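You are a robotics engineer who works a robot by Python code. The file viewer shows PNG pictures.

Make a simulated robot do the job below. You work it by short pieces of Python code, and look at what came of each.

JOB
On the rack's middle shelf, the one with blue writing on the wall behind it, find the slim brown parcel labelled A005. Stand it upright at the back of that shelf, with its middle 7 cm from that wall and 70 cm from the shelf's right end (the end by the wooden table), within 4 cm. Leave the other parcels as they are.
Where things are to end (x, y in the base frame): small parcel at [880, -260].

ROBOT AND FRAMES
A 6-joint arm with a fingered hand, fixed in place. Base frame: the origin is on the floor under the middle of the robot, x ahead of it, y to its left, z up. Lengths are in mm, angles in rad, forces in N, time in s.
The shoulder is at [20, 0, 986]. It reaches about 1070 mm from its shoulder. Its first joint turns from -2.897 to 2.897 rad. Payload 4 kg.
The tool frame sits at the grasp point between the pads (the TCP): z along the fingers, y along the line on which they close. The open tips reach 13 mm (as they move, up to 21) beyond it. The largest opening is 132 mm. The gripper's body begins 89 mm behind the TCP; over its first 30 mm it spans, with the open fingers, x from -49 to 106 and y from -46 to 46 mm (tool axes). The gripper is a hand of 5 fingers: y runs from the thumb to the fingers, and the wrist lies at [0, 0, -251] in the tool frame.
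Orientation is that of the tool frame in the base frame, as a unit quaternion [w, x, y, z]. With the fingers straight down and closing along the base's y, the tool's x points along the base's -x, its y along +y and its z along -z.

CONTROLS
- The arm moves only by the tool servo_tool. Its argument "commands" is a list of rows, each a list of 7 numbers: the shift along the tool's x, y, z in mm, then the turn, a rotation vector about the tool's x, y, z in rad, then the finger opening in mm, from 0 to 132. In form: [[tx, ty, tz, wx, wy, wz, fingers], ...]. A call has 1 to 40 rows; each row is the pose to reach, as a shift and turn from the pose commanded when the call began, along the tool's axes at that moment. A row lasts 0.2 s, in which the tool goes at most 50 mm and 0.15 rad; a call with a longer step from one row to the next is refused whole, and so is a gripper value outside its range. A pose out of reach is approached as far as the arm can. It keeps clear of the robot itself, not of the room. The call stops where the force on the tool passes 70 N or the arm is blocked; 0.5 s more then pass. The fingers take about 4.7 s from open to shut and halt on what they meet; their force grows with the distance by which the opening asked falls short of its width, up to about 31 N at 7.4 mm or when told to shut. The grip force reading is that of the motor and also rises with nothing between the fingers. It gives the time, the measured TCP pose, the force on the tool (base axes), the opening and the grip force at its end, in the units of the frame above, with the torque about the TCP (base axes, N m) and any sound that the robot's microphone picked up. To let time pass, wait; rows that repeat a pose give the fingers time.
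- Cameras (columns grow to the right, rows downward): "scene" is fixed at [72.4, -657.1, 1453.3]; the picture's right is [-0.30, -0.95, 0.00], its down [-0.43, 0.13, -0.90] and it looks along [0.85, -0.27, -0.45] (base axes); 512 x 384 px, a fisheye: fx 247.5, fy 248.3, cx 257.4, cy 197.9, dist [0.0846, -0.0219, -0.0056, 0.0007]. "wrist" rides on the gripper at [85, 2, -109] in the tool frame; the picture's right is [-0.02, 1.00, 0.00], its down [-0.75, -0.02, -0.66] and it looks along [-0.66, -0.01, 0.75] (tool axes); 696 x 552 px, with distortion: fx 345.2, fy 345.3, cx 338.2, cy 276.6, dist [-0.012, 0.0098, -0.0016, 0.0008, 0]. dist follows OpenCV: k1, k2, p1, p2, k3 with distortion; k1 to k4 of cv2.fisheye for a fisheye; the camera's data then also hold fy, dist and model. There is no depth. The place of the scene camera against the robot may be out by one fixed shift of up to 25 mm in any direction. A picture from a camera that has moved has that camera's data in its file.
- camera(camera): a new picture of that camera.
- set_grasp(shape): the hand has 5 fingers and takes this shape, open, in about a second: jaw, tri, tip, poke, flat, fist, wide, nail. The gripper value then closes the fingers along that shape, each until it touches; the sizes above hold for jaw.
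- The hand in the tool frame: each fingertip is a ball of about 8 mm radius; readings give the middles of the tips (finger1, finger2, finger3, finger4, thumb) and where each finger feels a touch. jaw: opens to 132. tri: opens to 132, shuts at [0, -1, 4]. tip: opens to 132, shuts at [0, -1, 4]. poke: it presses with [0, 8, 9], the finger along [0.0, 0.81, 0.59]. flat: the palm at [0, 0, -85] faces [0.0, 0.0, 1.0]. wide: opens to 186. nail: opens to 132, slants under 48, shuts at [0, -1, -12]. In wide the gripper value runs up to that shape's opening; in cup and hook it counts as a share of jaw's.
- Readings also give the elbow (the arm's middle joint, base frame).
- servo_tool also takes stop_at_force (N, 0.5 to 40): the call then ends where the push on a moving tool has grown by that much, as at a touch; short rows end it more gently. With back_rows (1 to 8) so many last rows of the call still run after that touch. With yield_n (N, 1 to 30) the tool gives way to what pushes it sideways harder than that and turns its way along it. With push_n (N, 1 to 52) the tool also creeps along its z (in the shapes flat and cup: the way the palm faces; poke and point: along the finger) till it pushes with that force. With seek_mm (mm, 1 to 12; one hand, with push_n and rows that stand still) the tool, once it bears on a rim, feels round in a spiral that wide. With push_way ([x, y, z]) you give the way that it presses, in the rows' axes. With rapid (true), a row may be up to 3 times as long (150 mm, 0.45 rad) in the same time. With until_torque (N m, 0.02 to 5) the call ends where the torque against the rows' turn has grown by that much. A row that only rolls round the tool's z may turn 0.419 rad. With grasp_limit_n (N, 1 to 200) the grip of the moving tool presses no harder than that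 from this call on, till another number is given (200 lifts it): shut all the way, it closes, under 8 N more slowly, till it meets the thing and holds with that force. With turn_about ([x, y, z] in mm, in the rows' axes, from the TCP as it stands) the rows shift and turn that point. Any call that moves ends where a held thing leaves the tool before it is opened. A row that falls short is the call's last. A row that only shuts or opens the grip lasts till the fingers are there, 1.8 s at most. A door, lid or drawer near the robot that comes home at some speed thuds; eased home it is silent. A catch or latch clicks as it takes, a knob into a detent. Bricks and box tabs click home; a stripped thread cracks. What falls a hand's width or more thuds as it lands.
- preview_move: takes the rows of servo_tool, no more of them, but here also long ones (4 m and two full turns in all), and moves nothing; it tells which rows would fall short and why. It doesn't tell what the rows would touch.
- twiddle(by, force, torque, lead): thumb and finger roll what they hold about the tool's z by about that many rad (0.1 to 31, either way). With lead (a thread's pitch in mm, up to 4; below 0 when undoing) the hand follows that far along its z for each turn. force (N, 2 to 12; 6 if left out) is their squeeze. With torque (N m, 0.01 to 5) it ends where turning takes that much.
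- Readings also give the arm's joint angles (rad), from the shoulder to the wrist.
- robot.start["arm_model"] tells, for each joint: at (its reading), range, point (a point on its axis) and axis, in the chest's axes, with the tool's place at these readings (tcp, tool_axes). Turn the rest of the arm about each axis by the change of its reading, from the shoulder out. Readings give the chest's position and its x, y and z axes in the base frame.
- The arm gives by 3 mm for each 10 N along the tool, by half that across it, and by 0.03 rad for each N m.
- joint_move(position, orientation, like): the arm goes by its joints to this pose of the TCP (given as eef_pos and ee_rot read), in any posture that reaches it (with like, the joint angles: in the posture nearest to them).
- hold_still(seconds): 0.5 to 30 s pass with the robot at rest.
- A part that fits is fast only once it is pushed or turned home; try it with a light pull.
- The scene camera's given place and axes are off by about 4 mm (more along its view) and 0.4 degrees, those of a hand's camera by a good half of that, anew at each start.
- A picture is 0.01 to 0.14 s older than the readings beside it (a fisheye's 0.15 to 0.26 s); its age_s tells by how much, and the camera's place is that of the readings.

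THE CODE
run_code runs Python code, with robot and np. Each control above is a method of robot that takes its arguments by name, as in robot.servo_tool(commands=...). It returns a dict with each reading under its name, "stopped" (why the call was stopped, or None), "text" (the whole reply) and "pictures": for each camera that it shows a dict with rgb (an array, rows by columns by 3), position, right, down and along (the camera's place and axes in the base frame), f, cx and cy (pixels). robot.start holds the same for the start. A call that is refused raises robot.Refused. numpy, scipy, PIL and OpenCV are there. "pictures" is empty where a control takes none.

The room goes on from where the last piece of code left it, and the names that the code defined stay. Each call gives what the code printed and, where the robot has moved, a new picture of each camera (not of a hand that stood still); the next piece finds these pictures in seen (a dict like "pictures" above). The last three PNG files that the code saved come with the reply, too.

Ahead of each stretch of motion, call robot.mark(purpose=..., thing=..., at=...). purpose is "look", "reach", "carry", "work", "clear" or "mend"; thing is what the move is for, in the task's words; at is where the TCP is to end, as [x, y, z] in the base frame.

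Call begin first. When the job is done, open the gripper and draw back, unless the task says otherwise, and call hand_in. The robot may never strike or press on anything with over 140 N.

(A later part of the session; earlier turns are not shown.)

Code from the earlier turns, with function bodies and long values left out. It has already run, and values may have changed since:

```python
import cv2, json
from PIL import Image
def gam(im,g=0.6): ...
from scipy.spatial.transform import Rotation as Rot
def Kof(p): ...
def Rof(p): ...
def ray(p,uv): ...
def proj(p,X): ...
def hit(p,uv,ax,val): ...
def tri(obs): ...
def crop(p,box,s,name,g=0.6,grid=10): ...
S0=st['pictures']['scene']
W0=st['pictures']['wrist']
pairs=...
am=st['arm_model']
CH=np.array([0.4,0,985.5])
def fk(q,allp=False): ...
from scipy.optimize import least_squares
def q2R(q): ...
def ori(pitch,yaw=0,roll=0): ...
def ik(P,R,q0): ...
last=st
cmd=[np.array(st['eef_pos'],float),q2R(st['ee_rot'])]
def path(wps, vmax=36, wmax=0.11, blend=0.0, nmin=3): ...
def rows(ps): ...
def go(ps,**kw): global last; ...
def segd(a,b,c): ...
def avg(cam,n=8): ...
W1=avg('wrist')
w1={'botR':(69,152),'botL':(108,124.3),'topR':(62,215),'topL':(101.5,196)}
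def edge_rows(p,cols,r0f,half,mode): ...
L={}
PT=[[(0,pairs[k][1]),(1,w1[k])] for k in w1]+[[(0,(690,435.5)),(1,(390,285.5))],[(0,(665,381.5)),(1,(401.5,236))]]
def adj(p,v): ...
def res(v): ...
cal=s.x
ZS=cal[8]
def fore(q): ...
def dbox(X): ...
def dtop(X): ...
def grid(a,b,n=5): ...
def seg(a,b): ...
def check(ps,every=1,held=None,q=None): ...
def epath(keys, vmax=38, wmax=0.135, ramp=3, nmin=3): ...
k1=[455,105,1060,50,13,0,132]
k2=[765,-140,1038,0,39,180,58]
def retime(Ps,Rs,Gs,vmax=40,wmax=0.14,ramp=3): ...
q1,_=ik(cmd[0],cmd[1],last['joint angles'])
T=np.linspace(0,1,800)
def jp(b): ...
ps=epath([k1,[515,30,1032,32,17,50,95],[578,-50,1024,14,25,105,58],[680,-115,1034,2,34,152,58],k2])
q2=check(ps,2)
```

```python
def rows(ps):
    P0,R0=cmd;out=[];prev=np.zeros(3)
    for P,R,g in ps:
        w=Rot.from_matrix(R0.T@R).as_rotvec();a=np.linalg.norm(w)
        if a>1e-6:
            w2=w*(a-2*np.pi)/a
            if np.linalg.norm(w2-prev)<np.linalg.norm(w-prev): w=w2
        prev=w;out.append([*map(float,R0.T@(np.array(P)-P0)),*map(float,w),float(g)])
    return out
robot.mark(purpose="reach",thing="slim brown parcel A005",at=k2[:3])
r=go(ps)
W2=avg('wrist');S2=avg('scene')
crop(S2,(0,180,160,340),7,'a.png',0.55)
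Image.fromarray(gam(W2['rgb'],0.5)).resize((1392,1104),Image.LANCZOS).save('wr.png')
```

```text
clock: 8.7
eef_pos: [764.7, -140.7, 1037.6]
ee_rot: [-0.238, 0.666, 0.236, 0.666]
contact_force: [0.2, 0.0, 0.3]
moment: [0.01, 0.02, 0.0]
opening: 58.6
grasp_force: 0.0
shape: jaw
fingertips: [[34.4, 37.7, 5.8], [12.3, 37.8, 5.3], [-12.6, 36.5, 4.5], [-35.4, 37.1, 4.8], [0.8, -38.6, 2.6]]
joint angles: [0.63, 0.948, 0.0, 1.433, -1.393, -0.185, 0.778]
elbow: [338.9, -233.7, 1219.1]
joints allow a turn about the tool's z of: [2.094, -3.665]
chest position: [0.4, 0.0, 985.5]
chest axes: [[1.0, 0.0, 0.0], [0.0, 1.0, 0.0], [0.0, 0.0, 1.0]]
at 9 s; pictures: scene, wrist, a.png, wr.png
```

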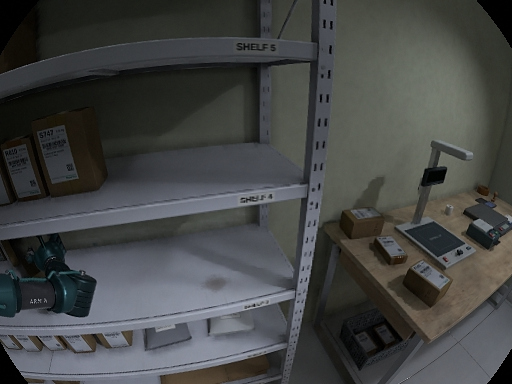

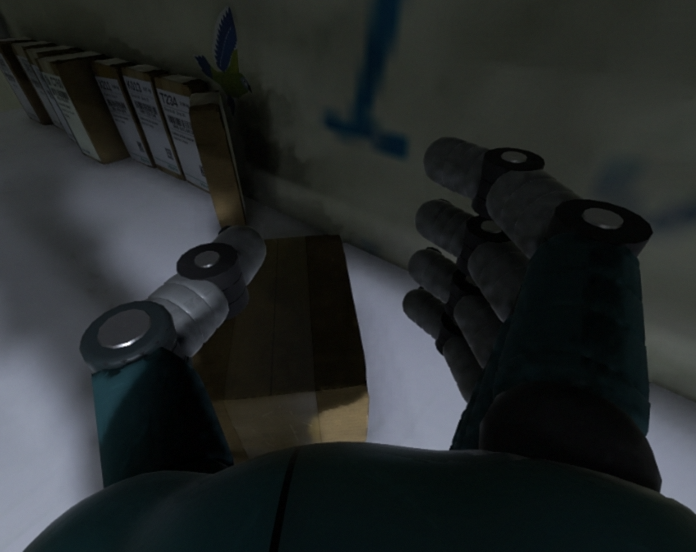

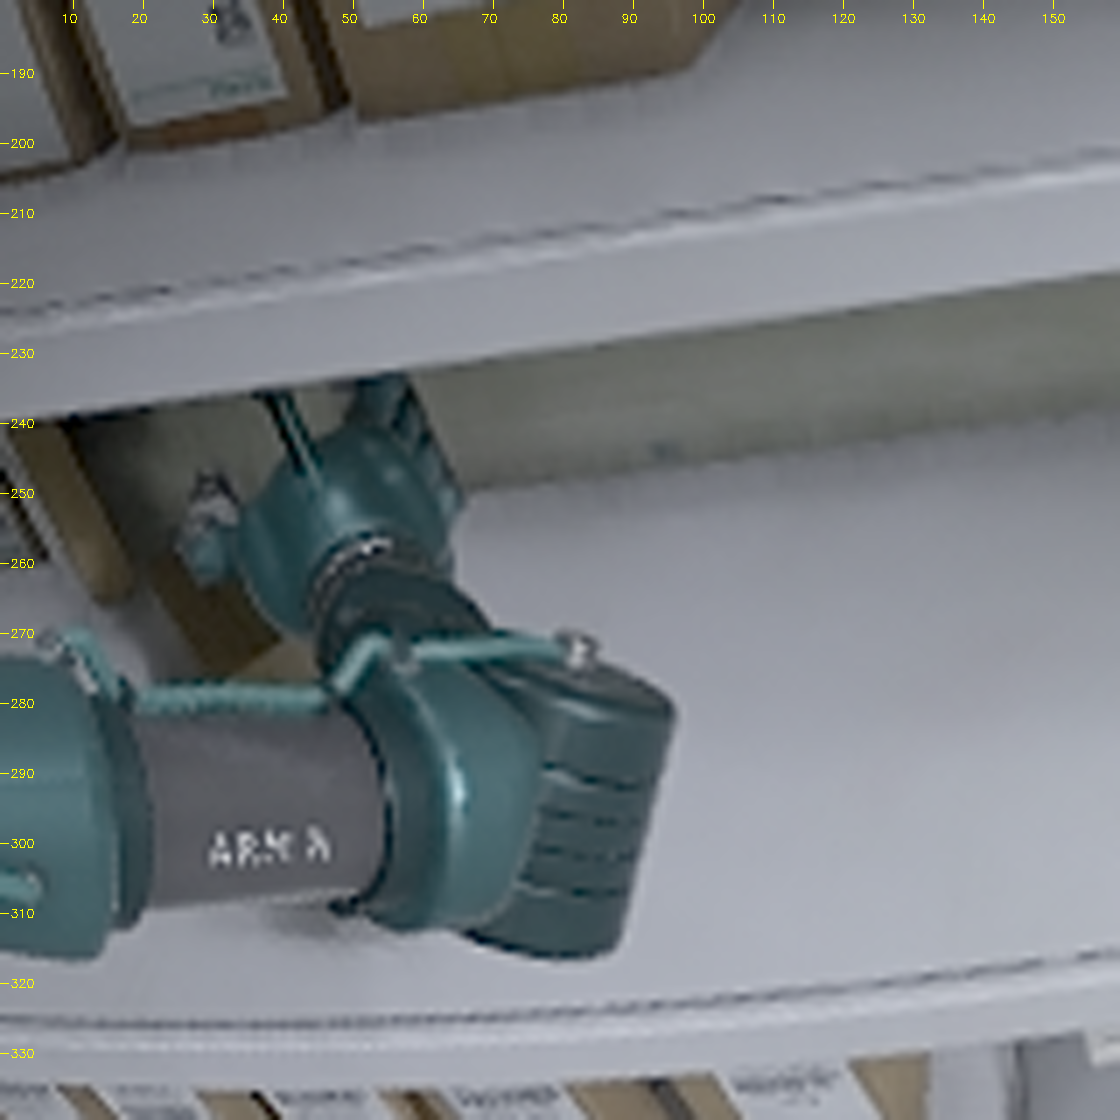

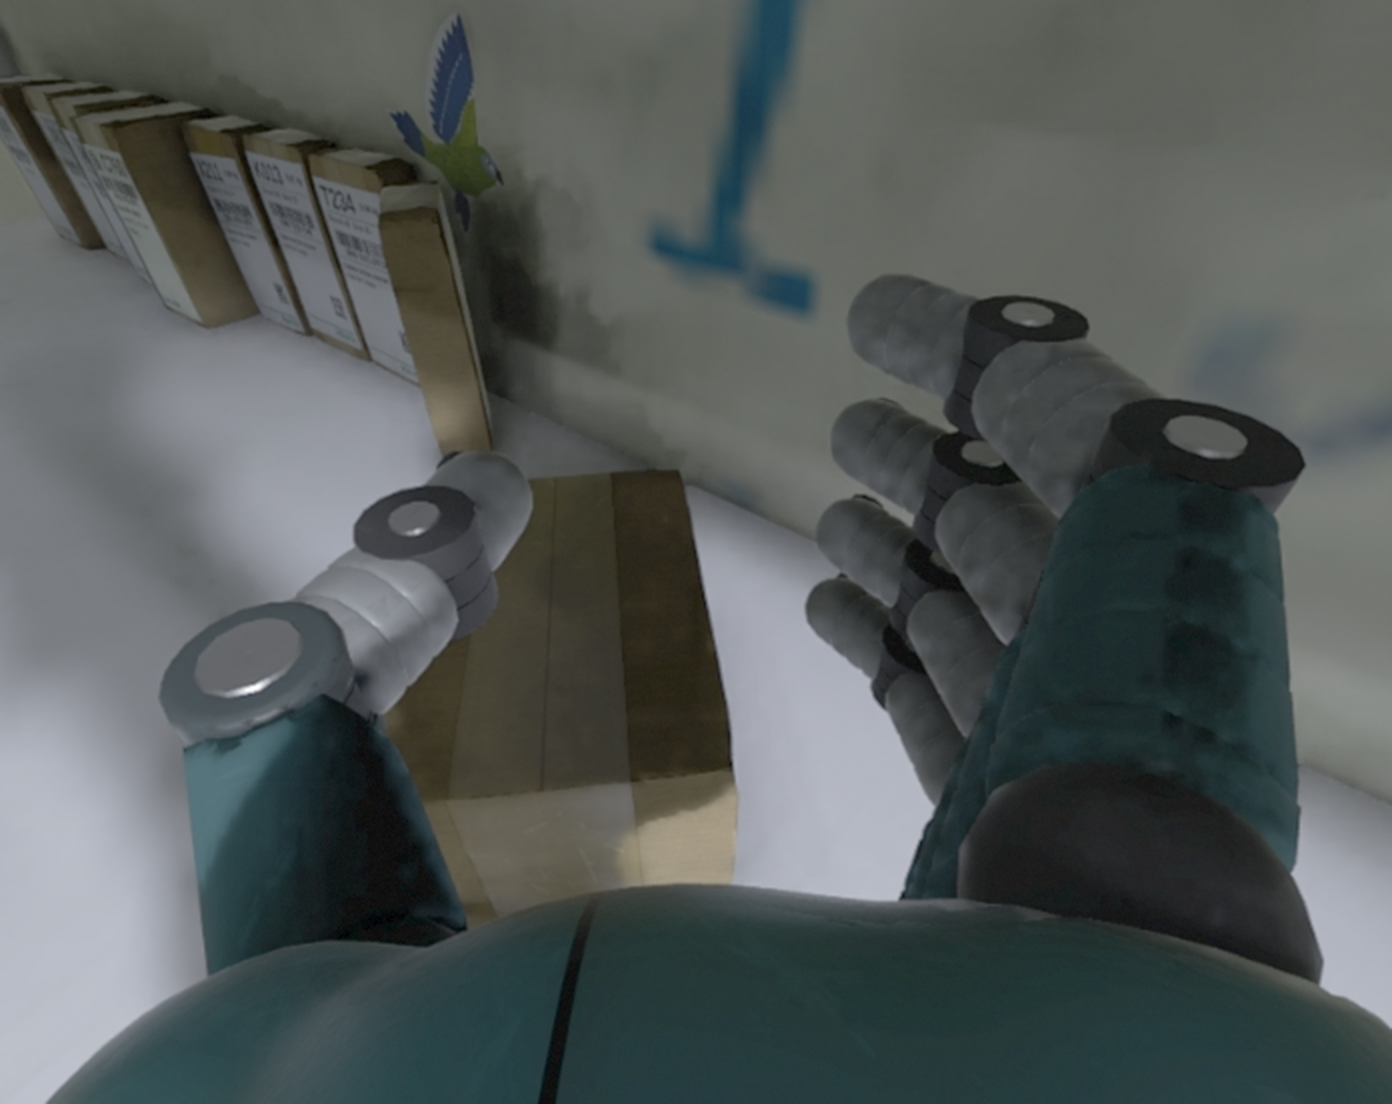

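```python
A2=adj(W2,cal)
crop(W2,(165,0,285,130),8,'a.png',0.4)
crop(W2,(175,130,375,280),6,'b.png',0.4)
def totool(X): return q2R(last['ee_rot']).T@(X-np.array(last['eef_pos']))
for k,uv,x in (('PIP',(603,218),45),('PIP out',(652,232),45),('DIP',(513,157),43),('DIP out',(544,163),43),('tip',(446,160),35),('th',(124,328),13),('th out',(81,350),13)):
    print(k,totool(hit(A2,uv,2,1037.6+x)).round(1))
print('wall',[hit(A2,uv,2,ZS).round(1) for uv in ((250,198),(300,222),(400,267),(690,404))])
print(proj(A2,np.array(last['eef_pos'])+np.array(last['fingertips'])@q2R(last['ee_rot']).T))
```

```text
PIP [ 45.2  53.7 -46.2]
PIP out [ 45.2  59.9 -51.4]
DIP [ 43.1  49.8 -10.1]
DIP out [ 43.2  56.6 -14.6]
tip [35.1 36.4  7.7]
th [ 12.9 -57.9 -46.3]
th out [ 12.9 -65.6 -53.5]
wall [array([949.5, 183.3, 878. ]), array([947.3,  79.3, 878. ]), array([948.4, -72.3, 878. ]), array([ 942.9, -322.6,  878. ])]
[[450.71400369 164.24944346]
 [439.79808517 221.45693624]
 [426.77079227 273.01849252]
 [420.55233123 309.61830523]
 [242.77946065 252.66631994]]
at 9 s; pictures: a.png, b.png
```

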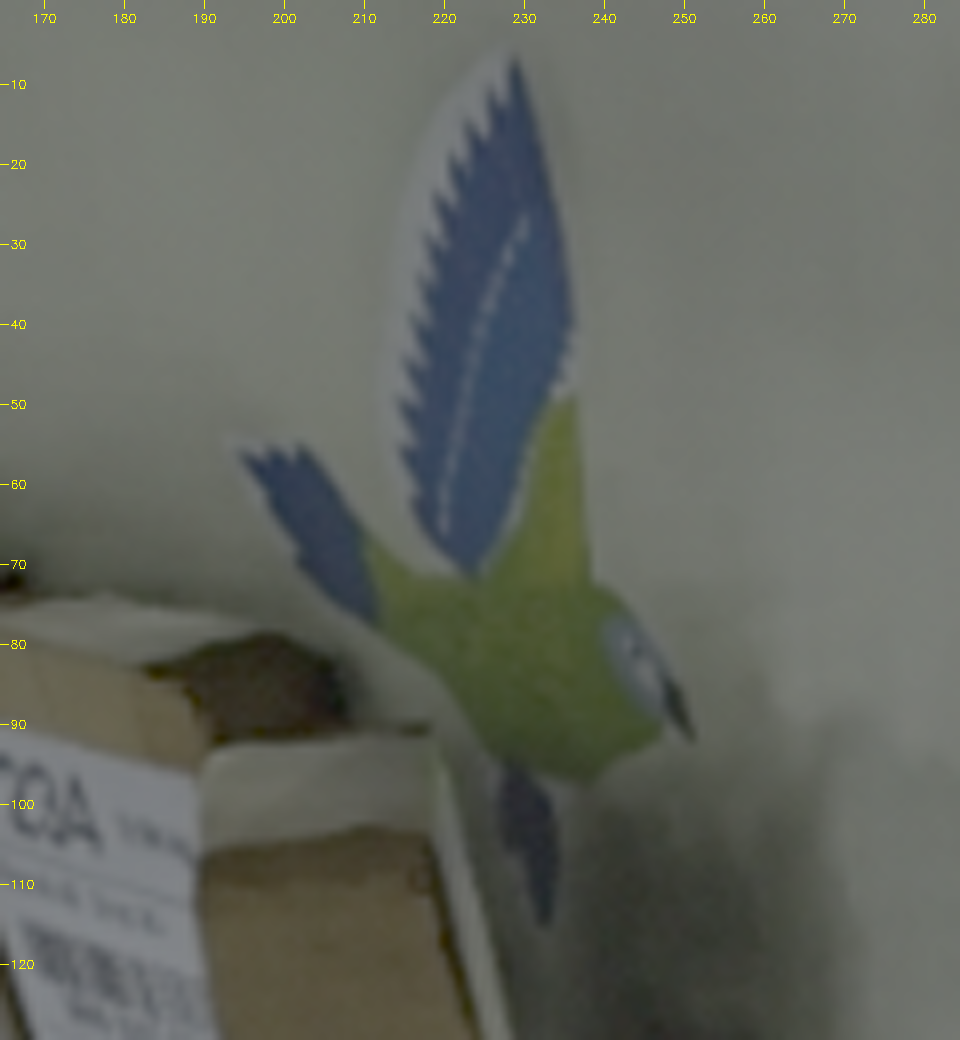

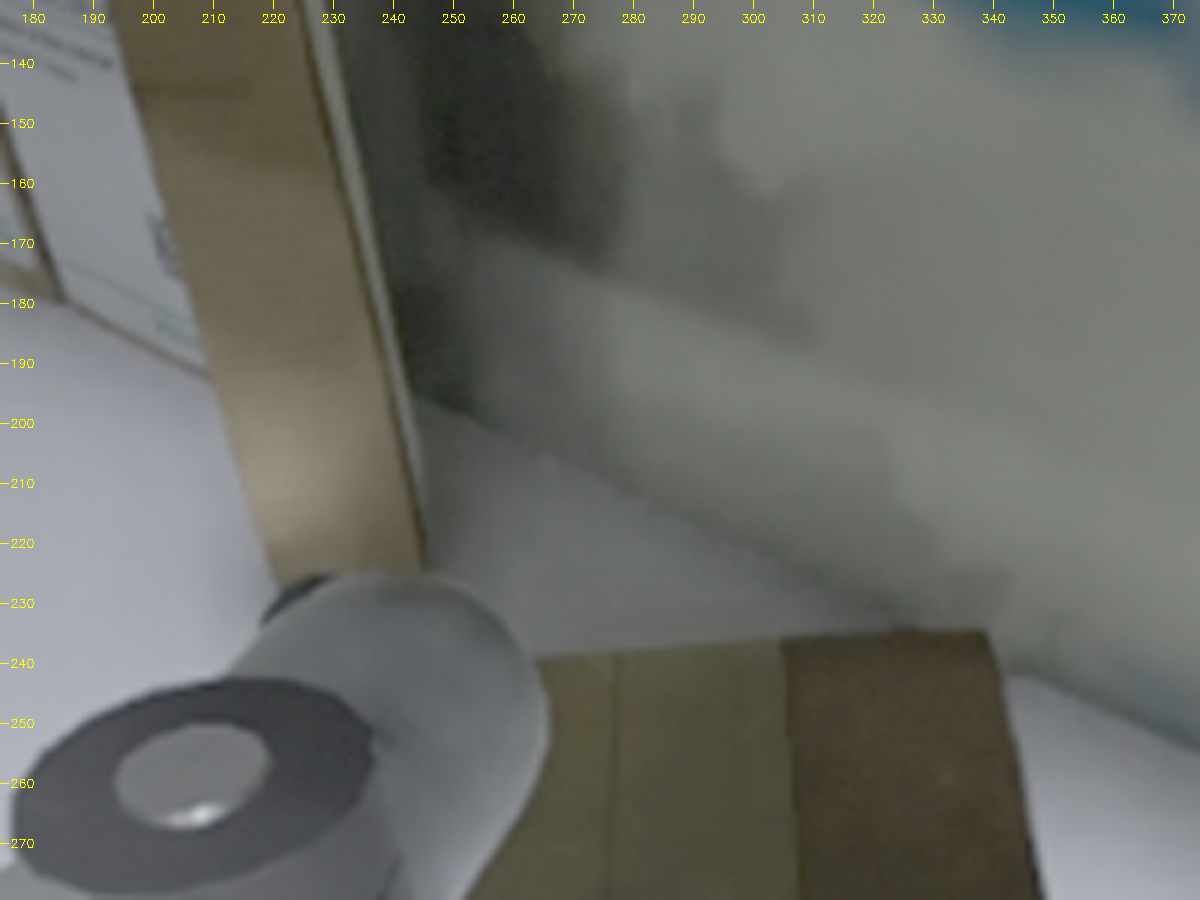

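```python
VW=[W0,W1,W2]
NP={'wing':[(1,(306,333.8)),(2,(228.7,6.3))],'tail':[(1,(352,306.3)),(2,(194.3,56))],'beak':[(1,(299,291.5)),(2,(251.3,92.3))],
'AtopF':[(1,(304.5,285.8)),(2,(189.3,106.7))],'AtopR':[(1,(291.5,286.5)),(2,(217.5,102.8))],'AtopL':[(1,(338.5,289.7)),(2,(190.5,92.7))],'boxfar':[(0,(458,386.3)),(2,(339,234.5))],'boxR':[(0,(402,349.5)),(1,(62,215)),(2,(366.5,384))]}
L['wall']=[w for w in L['wall'] if w[0]<2]+[(2,u_) for u_ in ((250,198.5),(280,211.5),(310,226),(360,248.5),(400,267))]
PT2=PT+list(NP.values())
def res(v):
    C=[adj(w,v) for w in VW];r=list(v[:3]/0.004)+list(v[3:6]/2.5)
    for o in PT2:
        X,_=tri([(C[i],u) for i,u in o])
        for i,u in o: r+=list((proj(C[i],X)[0]-u)/0.7)
    for k,(x,z) in {'gap':(v[6],v[8]),'wall':(v[7],v[8])}.items():
        for i,u in L[k]:
            d=ray(C[i],u);n=np.cross([0,1,0],np.array([x,0,z])-C[i]['position']);r.append(345*d@n/np.linalg.norm(n)/1.5)
    for o in PT[:2]:
        r.append((tri([(C[i],u) for i,u in o])[0][2]-v[8])/1.5)
    return np.array(r)
s=least_squares(res,cal,x_scale=[.004]*3+[2]*6);cal=s.x;np.set_printoptions(suppress=True);print(cal.round(4),np.abs(s.fun).max())
C=[adj(w,cal) for w in VW];ZS=cal[8];A0,A1,A2=C
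for k,o in NP.items():
    X,e=tri([(C[i],u_) for i,u_ in o]);print(k,X.round(1),e)
cs={k:hit(A1,uv,2,ZS) for k,uv in {'A front':(304,199.3),'A right':(291,204.5),'A left':(338,211.5),'T right':(344.5,213.3),'box far left':(221,173),'box front':(108,124.3),'box right':(69,152)}.items()}
for k in cs: print(k,cs[k].round(1))
print(proj(A2,np.array(last['eef_pos'])+np.array(last['fingertips'])@q2R(last['ee_rot']).T))
```

```text
[ -0.0002  -0.0035  -0.003    0.4179   3.3007   2.2185 556.9019 942.9863
 879.8753] 3.5390464669064317
wing [ 946.8  147.3 1098.3] [array([-0. , -0.4]), array([-0.2, -0.9])]
tail [ 947.1  232.8 1049.4] [array([-0. , -0.2]), array([-0.1, -0.3])]
beak [ 946.8  134.4 1022.9] [array([-0. , -0.2]), array([-0.1, -0.4])]
AtopF [ 870.   135.9 1023.6] [array([0.1, 0.4]), array([0.2, 0.7])]
AtopR [ 890.4  117.1 1023.9] [array([0.3, 1.3]), array([0.6, 2.5])]
AtopL [ 910.8  199.5 1022. ] [array([-0.1, -0.8]), array([-0.4, -1.4])]
boxfar [862.7 -58.9 958.4] [array([-0.1, -0.1]), array([-0.1, -0.3])]
boxR [ 764.6 -157.6  959.2] [array([0.2, 0.1]), array([-0.2, -0.2]), array([ 0.2, -0.1])]
A front [866.8 134.  879.9]
A right [894.2 114.8 879.9]
A left [914.4 201.3 879.9]
T right [921.8 215.2 879.9]
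box far left [792.1  11.9 879.9]
box front [697.3 -89.7 879.9]
box right [ 767.9 -159.4  879.9]
[[448.6405958  155.45493547]
 [437.95335347 213.67082273]
 [425.12692893 266.1430314 ]
 [419.06294961 303.45805684]
 [240.89008849 245.3362834 ]]
at 9 s; pictures: none, as the robot has not moved
```

```python
BZ=959
def fore(q):
    p,r,pts=fk(q,True);return pts[3],pts
u=np.array([np.cos(np.radians(55.5)),np.sin(np.radians(55.5)),0]);near=np.array([880.3,125,0])
G=near+26*u;Pp=near-38*u
k3=[Pp[0],Pp[1],1012,8,57,180,53];k4=[G[0],G[1],981,13,57,180,53]
ps=epath([k2,[822,-15,1034,2,49,180,53],k3],vmax=32)
q3=check(ps)
check(epath([k3,k4],vmax=15),q=q3)
```

```text
0 [ 770 -131 1038] q[ 0.61  0.95  1.42 -1.39 -0.19  0.79] e0 j5[ 520 -353 1049] | top: fore 118 wr 146 hand 105 cam 38 | box: wr 138 hand 28 cam 144
 1 [ 779 -112 1038] q[ 0.58  0.96  1.39 -1.38 -0.18  0.81] e0 j5[ 536 -340 1050] | top: fore 110 wr 144 hand 105 cam 38 | box: wr 122 hand 28 cam 137
 2 [ 793  -83 1037] q[ 0.54  0.97  1.35 -1.36 -0.18  0.84] e0 j5[ 558 -321 1051] | top: fore 99 wr 143 hand 105 cam 38 | box: wr 102 hand 27 cam 130
 3 [ 806  -54 1036] q[ 0.49  0.99  1.29 -1.35 -0.16  0.88] e0 j5[ 580 -300 1053] | top: fore 90 wr 141 hand 104 cam 37 | box: wr 86 hand 26 cam 129
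 4 [ 818  -24 1035] q[ 0.45  1.01  1.24 -1.33 -0.15  0.92] e0 j5[ 602 -279 1055] | top: fore 83 wr 139 hand 104 cam 37 | box: wr 80 hand 25 cam 128
 5 [ 830    5 1032] q[ 0.4   1.03  1.18 -1.31 -0.13  0.96] e0 j5[ 622 -257 1057] | top: fore 77 wr 137 hand 105 cam 37 | box: wr 80 hand 24 cam 127
 6 [ 840   35 1027] q[ 0.36  1.05  1.11 -1.29 -0.1   1.  ] e0 j5[ 642 -234 1058] | top: fore 75 wr 136 hand 106 cam 39 | box: wr 78 hand 20 cam 124
 7 [ 850   64 1020] q[ 0.32  1.08  1.04 -1.26 -0.06  1.05] e0 j5[ 661 -210 1059] | top: fore 74 wr 135 hand 109 cam 41 | box: wr 75 hand 18 cam 120
 8 [ 856   84 1015] q[ 0.29  1.09  0.99 -1.25 -0.03  1.08] e0 j5[ 673 -194 1060] | top: fore 75 wr 134 hand 111 cam 43 | box: wr 73 hand 19 cam 118
 9 [ 859   94 1012] q[ 0.27  1.1   0.96 -1.24 -0.02  1.1 ] e0 j5[ 679 -185 1060] | top: fore 76 wr 134 hand 112 cam 44 | box: wr 72 hand 17 cam 118
 0 [ 861   97 1010] q[ 0.27  1.11  0.95 -1.23 -0.01  1.11] e0 j5[ 681 -181 1060] | top: fore 77 wr 134 hand 114 cam 46 | box: wr 71 hand 16 cam 117
 1 [ 866  104 1006] q[ 0.26  1.12  0.93 -1.22 -0.    1.12] e0 j5[ 686 -174 1059] | top: fore 79 wr 135 hand 116 cam 48 | box: wr 68 hand 15 cam 115
 2 [ 873  115 1000] q[ 0.24  1.13  0.9  -1.19  0.01  1.14] e0 j5[ 693 -162 1057] | top: fore 82 wr 137 hand 120 cam 52 | box: wr 65 hand 14 cam 113
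 3 [881 125 993] q[ 0.22  1.15  0.86 -1.17  0.03  1.16] e0 j5[ 700 -151 1055] | top: fore 85 wr 139 hand 124 cam 56 | box: wr 62 hand 11 cam 112
 4 [888 136 987] q[ 0.2   1.17  0.81 -1.15  0.05  1.19] e0 j5[ 708 -139 1053] | top: fore 91 wr 141 hand 128 cam 60 | box: wr 61 hand 15 cam 110
 5 [893 143 983] q[ 0.19  1.19  0.78 -1.13  0.06  1.21] e0 j5[ 712 -131 1052] | top: fore 95 wr 142 hand 131 cam 63 | box: wr 60 hand 21 cam 110
 6 [895 146 981] q[ 0.18  1.19  0.76 -1.12  0.07  1.22] e0 j5[ 715 -128 1051] | top: fore 97 wr 143 hand 132 cam 64 | box: wr 60 hand 25 cam 110
at 9 s; pictures: none, as the robot has not moved
```

```python
k3=[Pp[0],Pp[1],1016,7.5,57,180,53]
ps=epath([k2,[822,-15,1035,2,49.5,180,53],k3],vmax=32)
ps=[(P,R,53.) for P,R,g in ps]
robot.mark(purpose="reach",thing="slim brown parcel A005",at=[float(v) for v in k3[:3]])
r=go(ps)
W3=avg('wrist');A3=adj(W3,cal)
crop(W3,(200,60,560,380),3,'a.png',0.45,20)
```

```text
clock: 11.2
eef_pos: [857.8, 94.7, 1013.5]
ee_rot: [-0.315, 0.66, 0.359, 0.58]
contact_force: [0.7, -0.4, 0.2]
moment: [0.01, -0.03, -0.04]
opening: 52.4
grasp_force: 0.0
shape: jaw
fingertips: [[34.9, 34.2, 4.7], [12.1, 34.1, 4.9], [-12.4, 33.5, 4.9], [-35.0, 33.7, 4.8], [-0.2, -35.0, 3.2]]
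joint angles: [0.276, 1.105, 0.0, 0.963, -1.244, -0.024, 1.098]
elbow: [427.1, -114.4, 1153.6]
joints allow a turn about the tool's z of: [1.92, -4.014]
chest position: [0.4, 0.0, 985.5]
chest axes: [[1.0, 0.0001, 0.0], [-0.0001, 1.0, 0.0], [0.0, 0.0, 1.0]]
at 12 s; pictures: scene, wrist, a.png
```

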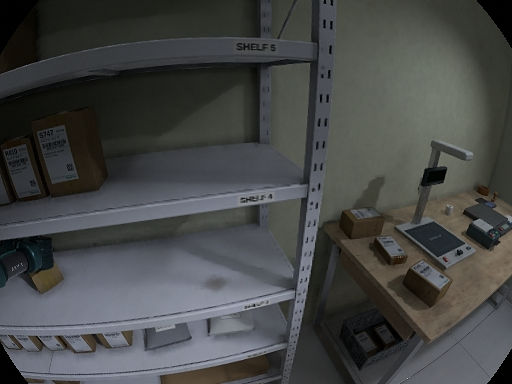

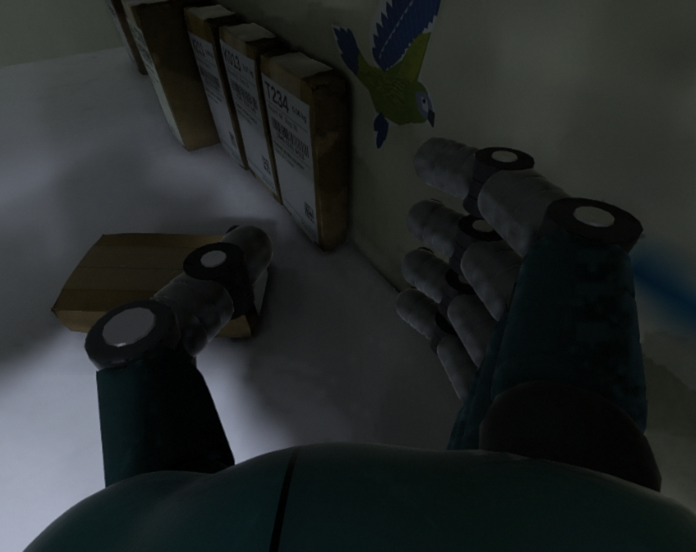

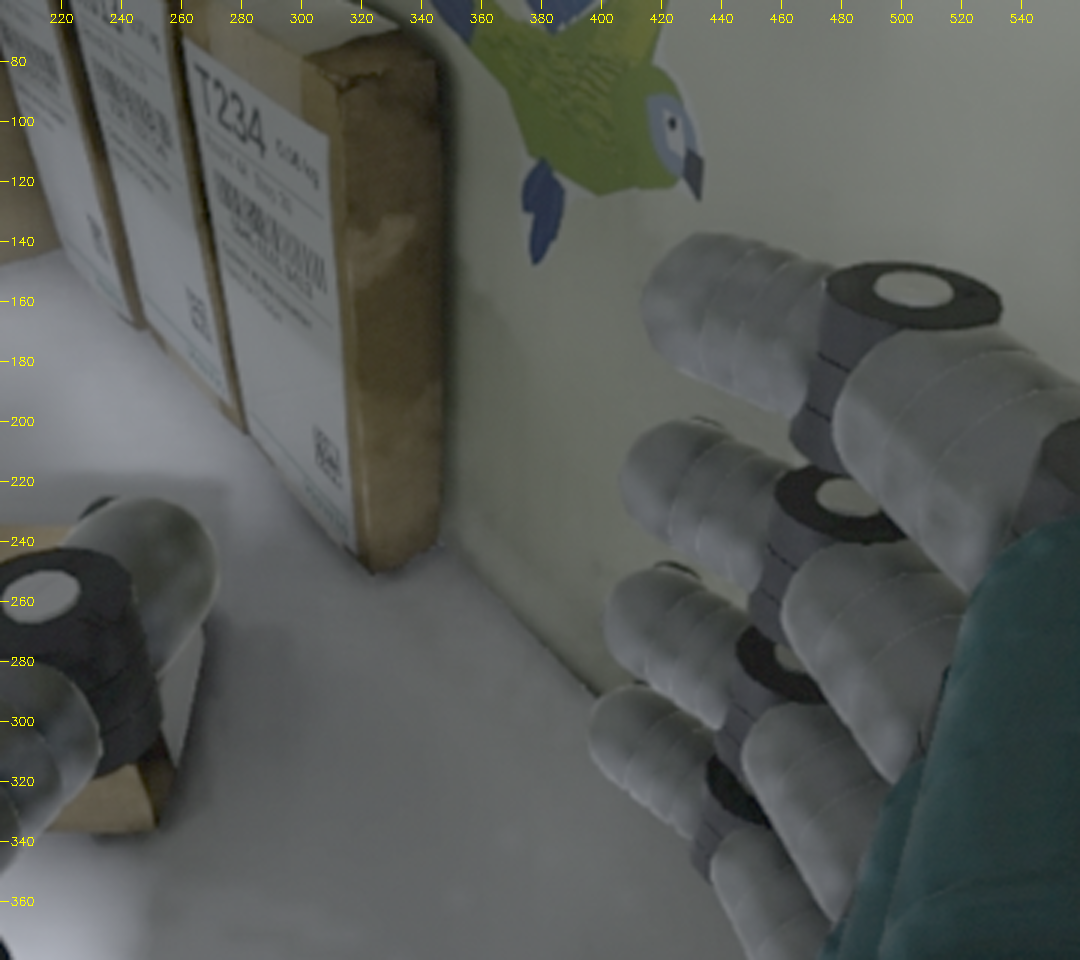

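```python
crop(W3,(30,200,300,380),5,'a.png',0.4,10)
Image.fromarray(gam(W3['rgb'],0.45)).resize((1392,1104),Image.LANCZOS).save('wr.png')
S3=avg('scene');crop(S3,(0,210,110,320),9,'b.png',0.5)
print(proj(A3,[cs['A front'],cs['A right'],cs['A left'],cs['T right'],[870,136,1023],[890,117,1023],[946.8,134.4,1022.9]]).round())
print(hit(A3,(252,337),2,ZS),hit(A3,(324,251),2,ZS))
for uv in ((52,310),(105,234)): print(hit(A3,uv,2,ZS+32))
```

```text
[[321. 340.]
 [365. 341.]
 [328. 262.]
 [327. 250.]
 [307. 171.]
 [367. 176.]
 [434. 127.]]
[823.67035808 165.94249703 879.8753071 ] [919.37029985 215.93171129 879.8753071 ]
[709.18605121 244.72921317 911.8753071 ]
[754.9973721  312.69543458 911.8753071 ]
at 12 s; pictures: a.png, wr.png, b.png
```

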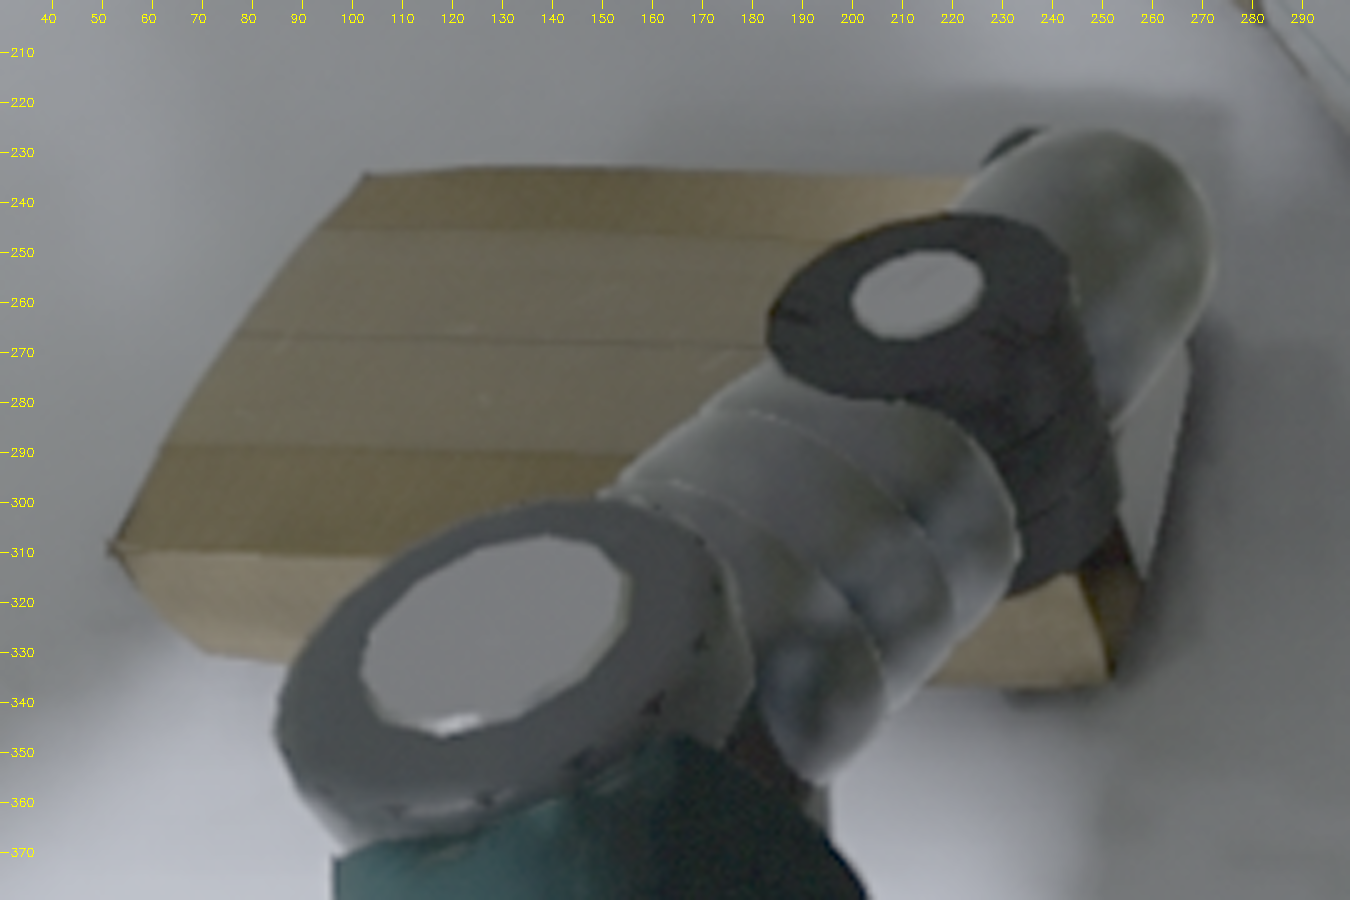

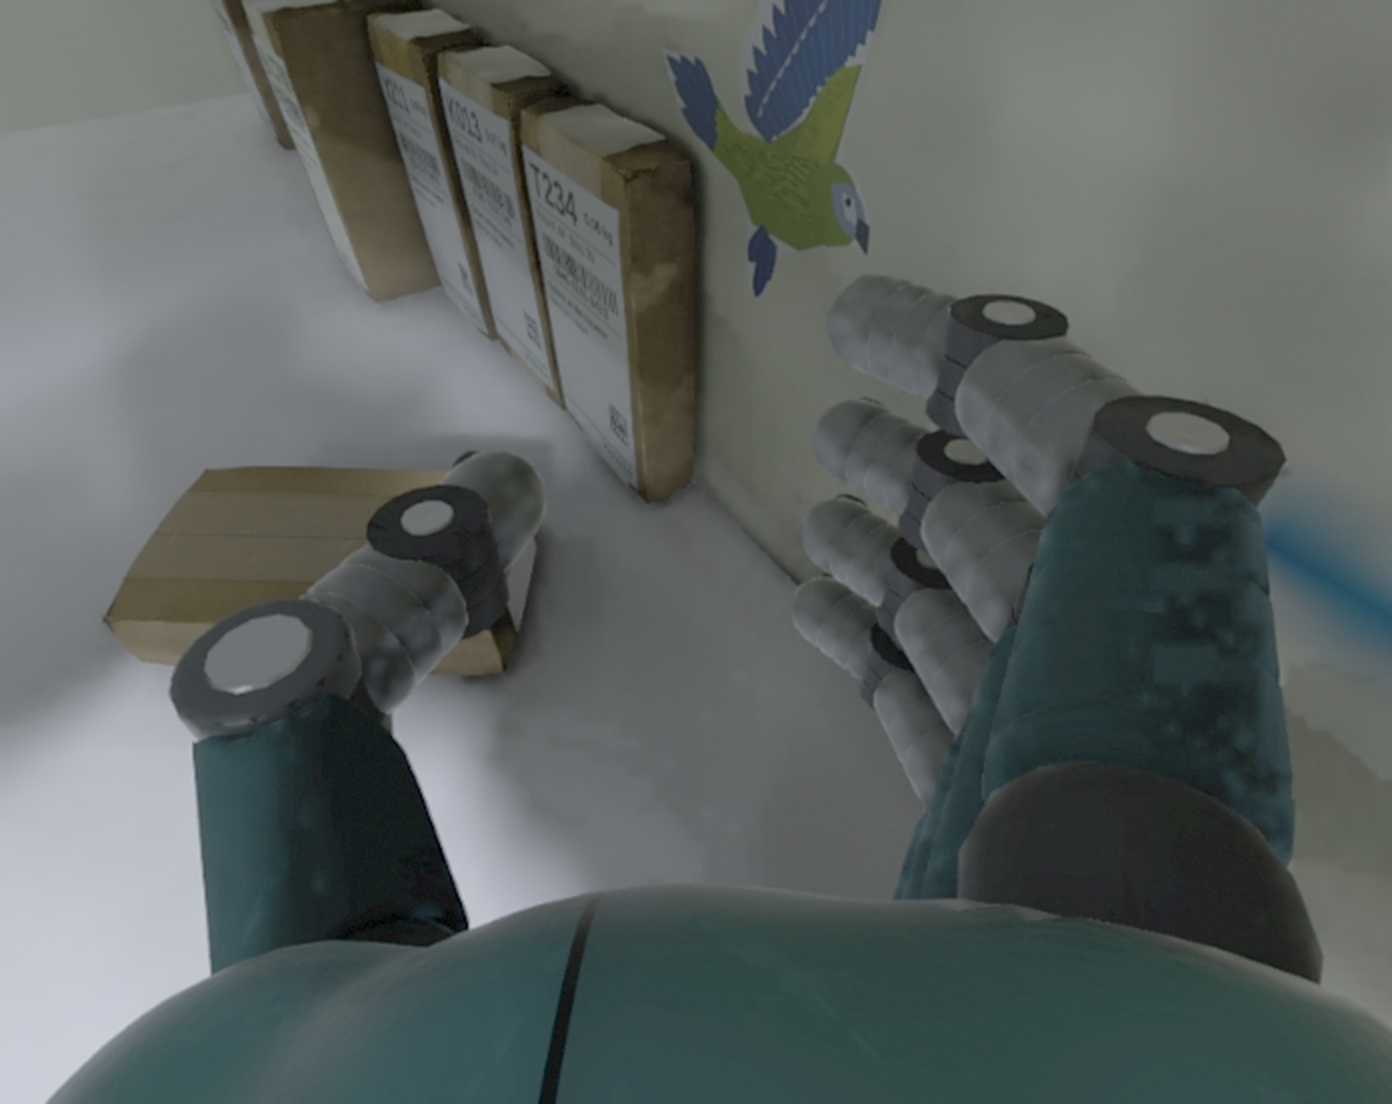

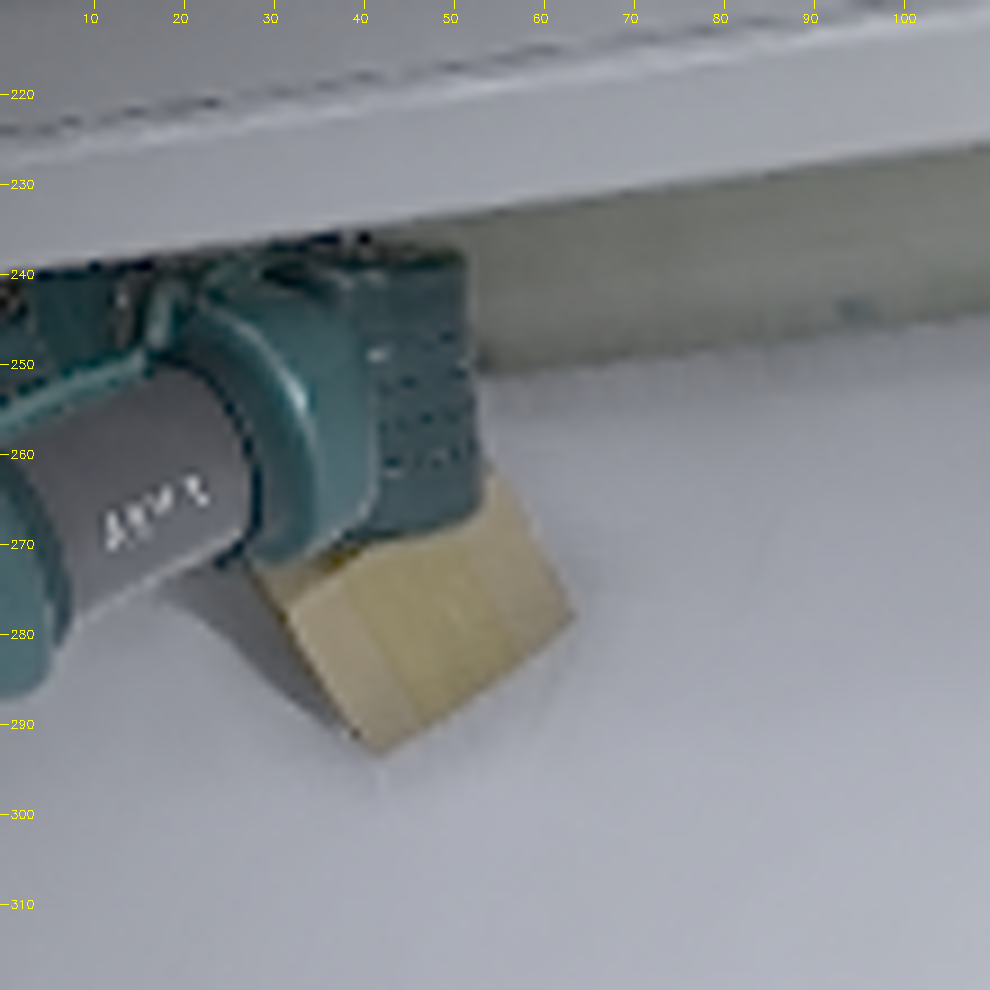

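```python
PC=np.array([789.5,239.5,0]);ya=-34.5;ul=np.array([np.cos(np.radians(ya)),np.sin(np.radians(ya)),0])
for p in (48,52,56):
    print('p',p)
    check([(PC+8*ul+[0,0,901],ori(p,ya,180),100)],q=[-.55,1.1,0,.8,1.1,.8,1.8])
    for yw in (10,15,20,23):
        check([(np.array([876,-260,942.]),ori(90-p,yw,0),100)],q=[.55,1.1,0,.8,-1.0,.5,-1.8])
Pg=PC-5*ul
k5=[Pg[0],Pg[1],950,38,ya,180,53]
ps=epath([k3,[795,150,1016,9,33,180,53],[775,215,1000,16,-3,180,53],k5],wmax=0.125)
q5=check(ps)
print(robot.preview_move(commands=rows(ps))['text'])
```

```text
p 48
 0 [796 235 901] q[-0.56  0.99  1.05  0.82  0.57  2.09] e0 j5[ 581  355 1114] | top: fore 59 wr 80 hand 156 cam 103 | box: wr 286 hand 162 cam 207
 0 [ 876 -260  942] q[ 0.47  0.97  1.01 -0.5   0.39 -1.83] e0 j5[ 613 -298 1140] | top: fore 31 wr 54 hand 122 cam 189 | box: wr 139 hand 66 cam 92
 0 [ 876 -260  942] q[ 0.49  1.01  0.93 -0.6   0.45 -1.84] e0 j5[ 616 -320 1135] | top: fore 39 wr 59 hand 122 cam 189 | box: wr 147 hand 74 cam 102
 0 [ 876 -260  942] q[ 0.52  1.07  0.8  -0.71  0.52 -1.83] e0 j5[ 620 -342 1129] | top: fore 50 wr 65 hand 122 cam 189 | box: wr 154 hand 80 cam 111
 0 [ 876 -260  942] q[ 0.53  1.11  0.7  -0.79  0.58 -1.8 ] e0 j5[ 624 -356 1124] | top: fore 60 wr 70 hand 122 cam 189 | box: wr 159 hand 84 cam 116
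p 52
 0 [796 235 901] q[-0.54  0.99  1.01  0.79  0.66  2.07] e0 j5[ 592  346 1124] | top: fore 50 wr 70 hand 153 cam 102 | box: wr 282 hand 161 cam 201
 0 [ 876 -260  942] q[ 0.48  0.95  1.08 -0.52  0.27 -1.86] e0 j5[ 604 -302 1129] | top: fore 38 wr 65 hand 127 cam 199 | box: wr 136 hand 66 cam 92
 0 [ 876 -260  942] q[ 0.5   1.    0.99 -0.62  0.34 -1.87] e0 j5[ 606 -324 1125] | top: fore 45 wr 69 hand 127 cam 199 | box: wr 144 hand 74 cam 102
 0 [ 876 -260  942] q[ 0.53  1.05  0.88 -0.72  0.41 -1.87] e0 j5[ 611 -346 1119] | top: fore 55 wr 75 hand 127 cam 199 | box: wr 152 hand 80 cam 111
 0 [ 876 -260  942] q[ 0.54  1.09  0.79 -0.8   0.46 -1.85] e0 j5[ 615 -360 1115] | top: fore 64 wr 79 hand 127 cam 199 | box: wr 157 hand 84 cam 116
p 56
 0 [796 235 901] q[-0.52  1.    0.96  0.76  0.74  2.05] e0 j5[ 602  336 1133] | top: fore 43 wr 61 hand 150 cam 103 | box: wr 277 hand 160 cam 196
 0 [ 876 -260  942] q[ 0.49  0.95  1.14 -0.54  0.17 -1.88] e0 j5[ 595 -305 1118] | top: fore 47 wr 76 hand 133 cam 210 | box: wr 133 hand 66 cam 92
 0 [ 876 -260  942] q[ 0.52  0.99  1.05 -0.64  0.23 -1.9 ] e0 j5[ 598 -328 1113] | top: fore 54 wr 81 hand 133 cam 210 | box: wr 142 hand 74 cam 102
 0 [ 876 -260  942] q[ 0.54  1.04  0.94 -0.74  0.31 -1.9 ] e0 j5[ 602 -351 1107] | top: fore 63 wr 87 hand 133 cam 210 | box: wr 151 hand 80 cam 111
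 0 [ 876 -260  942] q[ 0.56  1.08  0.86 -0.81  0.36 -1.89] e0 j5[ 606 -365 1103] | top: fore 70 wr 91 hand 133 cam 210 | box: wr 156 hand 84 cam 117
 0 [ 851  100 1016] q[ 0.26  1.04  1.11 -1.2  -0.08  1.03] e0 j5[ 661 -173 1066] | top: fore 63 wr 128 hand 109 cam 41 | box: wr 75 hand 20 cam 120
 1 [ 835  112 1016] q[ 0.24  0.94  1.33 -1.12 -0.19  0.94] e0 j5[ 629 -146 1073] | top: fore 53 wr 121 hand 109 cam 41 | box: wr 80 hand 21 cam 121
 2 [ 813  129 1016] q[ 0.18  0.84  1.57 -1.01 -0.35  0.89] e0 j5[ 588 -105 1085] | top: fore 52 wr 109 hand 108 cam 40 | box: wr 104 hand 29 cam 128
 3 [ 798  144 1016] q[ 0.11  0.75  1.73 -0.86 -0.51  0.92] e0 j5[ 556  -60 1098] | top: fore 57 wr 96 hand 107 cam 39 | box: wr 134 hand 54 cam 143
 4 [ 791  159 1016] q[ 0.02  0.69  1.83 -0.66 -0.64  1.04] e0 j5[ 534  -11 1111] | top: fore 61 wr 83 hand 105 cam 37 | box: wr 162 hand 80 cam 159
 5 [ 785  173 1014] q[-0.1   0.65  1.89 -0.38 -0.74  1.26] e0 j5[ 514   47 1123] | top: fore 67 wr 75 hand 105 cam 37 | box: wr 188 hand 101 cam 176
 6 [ 781  187 1011] q[-0.23  0.62  1.91 -0.03 -0.76  1.54] e0 j5[ 496  112 1130] | top: fore 74 wr 76 hand 105 cam 37 | box: wr 213 hand 121 cam 194
 7 [ 777  200 1007] q[-0.36  0.63  1.89  0.29 -0.69  1.81] e0 j5[ 482  173 1130] | top: fore 85 wr 85 hand 106 cam 38 | box: wr 237 hand 137 cam 210
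 8 [ 775  210 1003] q[-0.46  0.66  1.84  0.52 -0.57  2.  ] e0 j5[ 475  225 1126] | top: fore 93 wr 93 hand 107 cam 39 | box: wr 257 hand 151 cam 225
 9 [775 218 998] q[-0.53  0.7   1.76  0.67 -0.42  2.1 ] e0 j5[ 474  268 1122] | top: fore 96 wr 96 hand 107 cam 40 | box: wr 275 hand 162 cam 237
10 [776 226 991] q[-0.58  0.74  1.66  0.77 -0.25  2.15] e0 j5[ 479  303 1122] | top: fore 93 wr 93 hand 108 cam 41 | box: wr 289 hand 169 cam 247
11 [777 232 982] q[-0.62  0.78  1.55  0.83 -0.08  2.16] e0 j5[ 489  331 1123] | top: fore 86 wr 86 hand 109 cam 43 | box: wr 301 hand 174 cam 253
12 [779 237 972] q[-0.63  0.83  1.42  0.88  0.1   2.15] e0 j5[ 504  355 1125] | top: fore 76 wr 77 hand 112 cam 47 | box: wr 309 hand 176 cam 256
13 [781 240 961] q[-0.64  0.88  1.28  0.92  0.27  2.12] e0 j5[ 524  372 1127] | top: fore 65 wr 69 hand 115 cam 52 | box: wr 314 hand 174 cam 256
14 [784 242 954] q[-0.63  0.92  1.17  0.95  0.38  2.1 ] e0 j5[ 539  381 1127] | top: fore 60 wr 67 hand 117 cam 56 | box: wr 315 hand 173 cam 253
15 [785 242 950] q[-0.63  0.94  1.11  0.96  0.44  2.08] e0 j5[ 547  385 1127] | top: fore 58 wr 67 hand 119 cam 59 | box: wr 315 hand 172 cam 250
every row is in reach
fingertips at the last pose, as now bent (base frame): [[786.0, 199.0, 975.0], [774.0, 207.0, 957.0], [762.0, 216.0, 938.0], [750.0, 224.0, 920.0], [807.0, 270.0, 949.0]]
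at 12 s; pictures: scene, wrist
```

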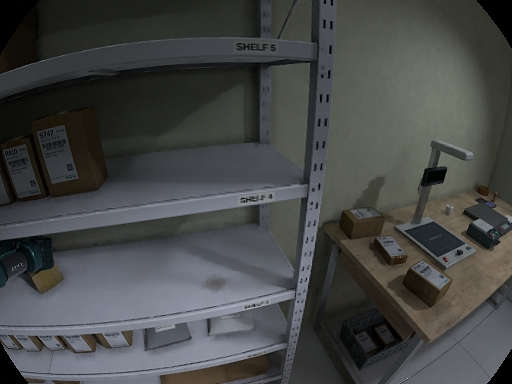

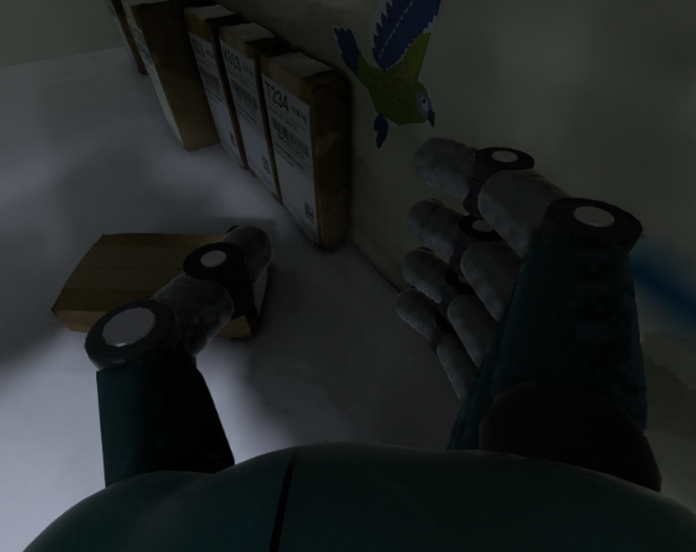

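```python
def frames(q):
    T=np.eye(4);out=[]
    for i in range(7):
        a=np.array(am['axis'][i]);p=np.array(am['point'][i])
        out.append(((T@np.append(p,1))[:3]+CH,T[:3,:3]@a))
        if np.linalg.norm(a)<.5: continue
        R=Rot.from_rotvec(a/np.linalg.norm(a)*(q[i]-am['at'][i])).as_matrix()
        M=np.eye(4);M[:3,:3]=R;M[:3,3]=p-R@p;T=T@M
    return out
def ring(c,a,r,n=24):
    a=a/np.linalg.norm(a);b=np.cross(a,[.3,.5,.8]);b/=np.linalg.norm(b);d=np.cross(a,b);t=np.linspace(0,2*np.pi,n)
    return c+r*(np.outer(np.cos(t),b)+np.outer(np.sin(t),d))
# scene camera shift from known points
kn=[(tri([(A0,pairs[k][1]),(A1,w1[k])])[0],pairs[k][0]) for k in w1]+[(np.array([862.7,-58.9,958.4]),(42.3,247.5)),(cs['A front'],(13,265.7)),(np.array([447,-313,1144.6]),(32.5,284.5)),(hit(A0,(15,255),2,ZS),(215.3,282.7))]
f=lambda v:np.concatenate([v[:3]/0.007,v[3:]/15]+[(proj(adj(S0,v),X)[0]-uv)/0.6 for X,uv in kn])
scal=least_squares(f,np.zeros(6),x_scale=[.007]*3+[15]*3).x;print(scal,adj(S0,scal)['position'],np.abs(f(scal)).max())
def overlay(S,q,box,s,name):
    Sa=adj(S,scal);x0,y0,x1,y1=box
    im=cv2.resize(gam(S['rgb'],.55)[y0:y1,x0:x1],None,fx=s,fy=s,interpolation=cv2.INTER_CUBIC)
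    F=frames(q);e=F[3][0];j=F[4][0];d=(e-j)/np.linalg.norm(e-j)
    rs=[(ring(j+t*d,d,r),col) for t,r,col in ((30,40,(255,0,0)),(60,30,(255,255,0)),(100,30,(255,255,0)),(140,30,(255,255,0)),(170,40,(255,0,0)))]
    rs+=[(ring(j+t*F[4][1],F[4][1],33),(0,255,0)) for t in (-48,48)]+[(ring(F[5][0]+t*F[5][1],F[5][1],30),(255,0,255)) for t in (-40,40)]
    for R_,col in rs:
        uv=((proj(Sa,R_)-[x0,y0]+.5)*s).astype(np.int32);cv2.polylines(im,[uv],False,col,1)
    Image.fromarray(im).save(name)
overlay(S2,[0.63,0.948,0,1.433,-1.393,-0.185,0.778],(0,225,115,335),9,'a.png')
overlay(S3,last['joint angles'],(0,215,85,305),11,'b.png')
```

```text
[-0.00742437  0.00430627 -0.00900717 -8.76287553 -9.65001729 12.7881766 ] [  90.05237536 -653.463202   1456.23523875] 1.2867379183553154
at 12 s; pictures: a.png, b.png
```

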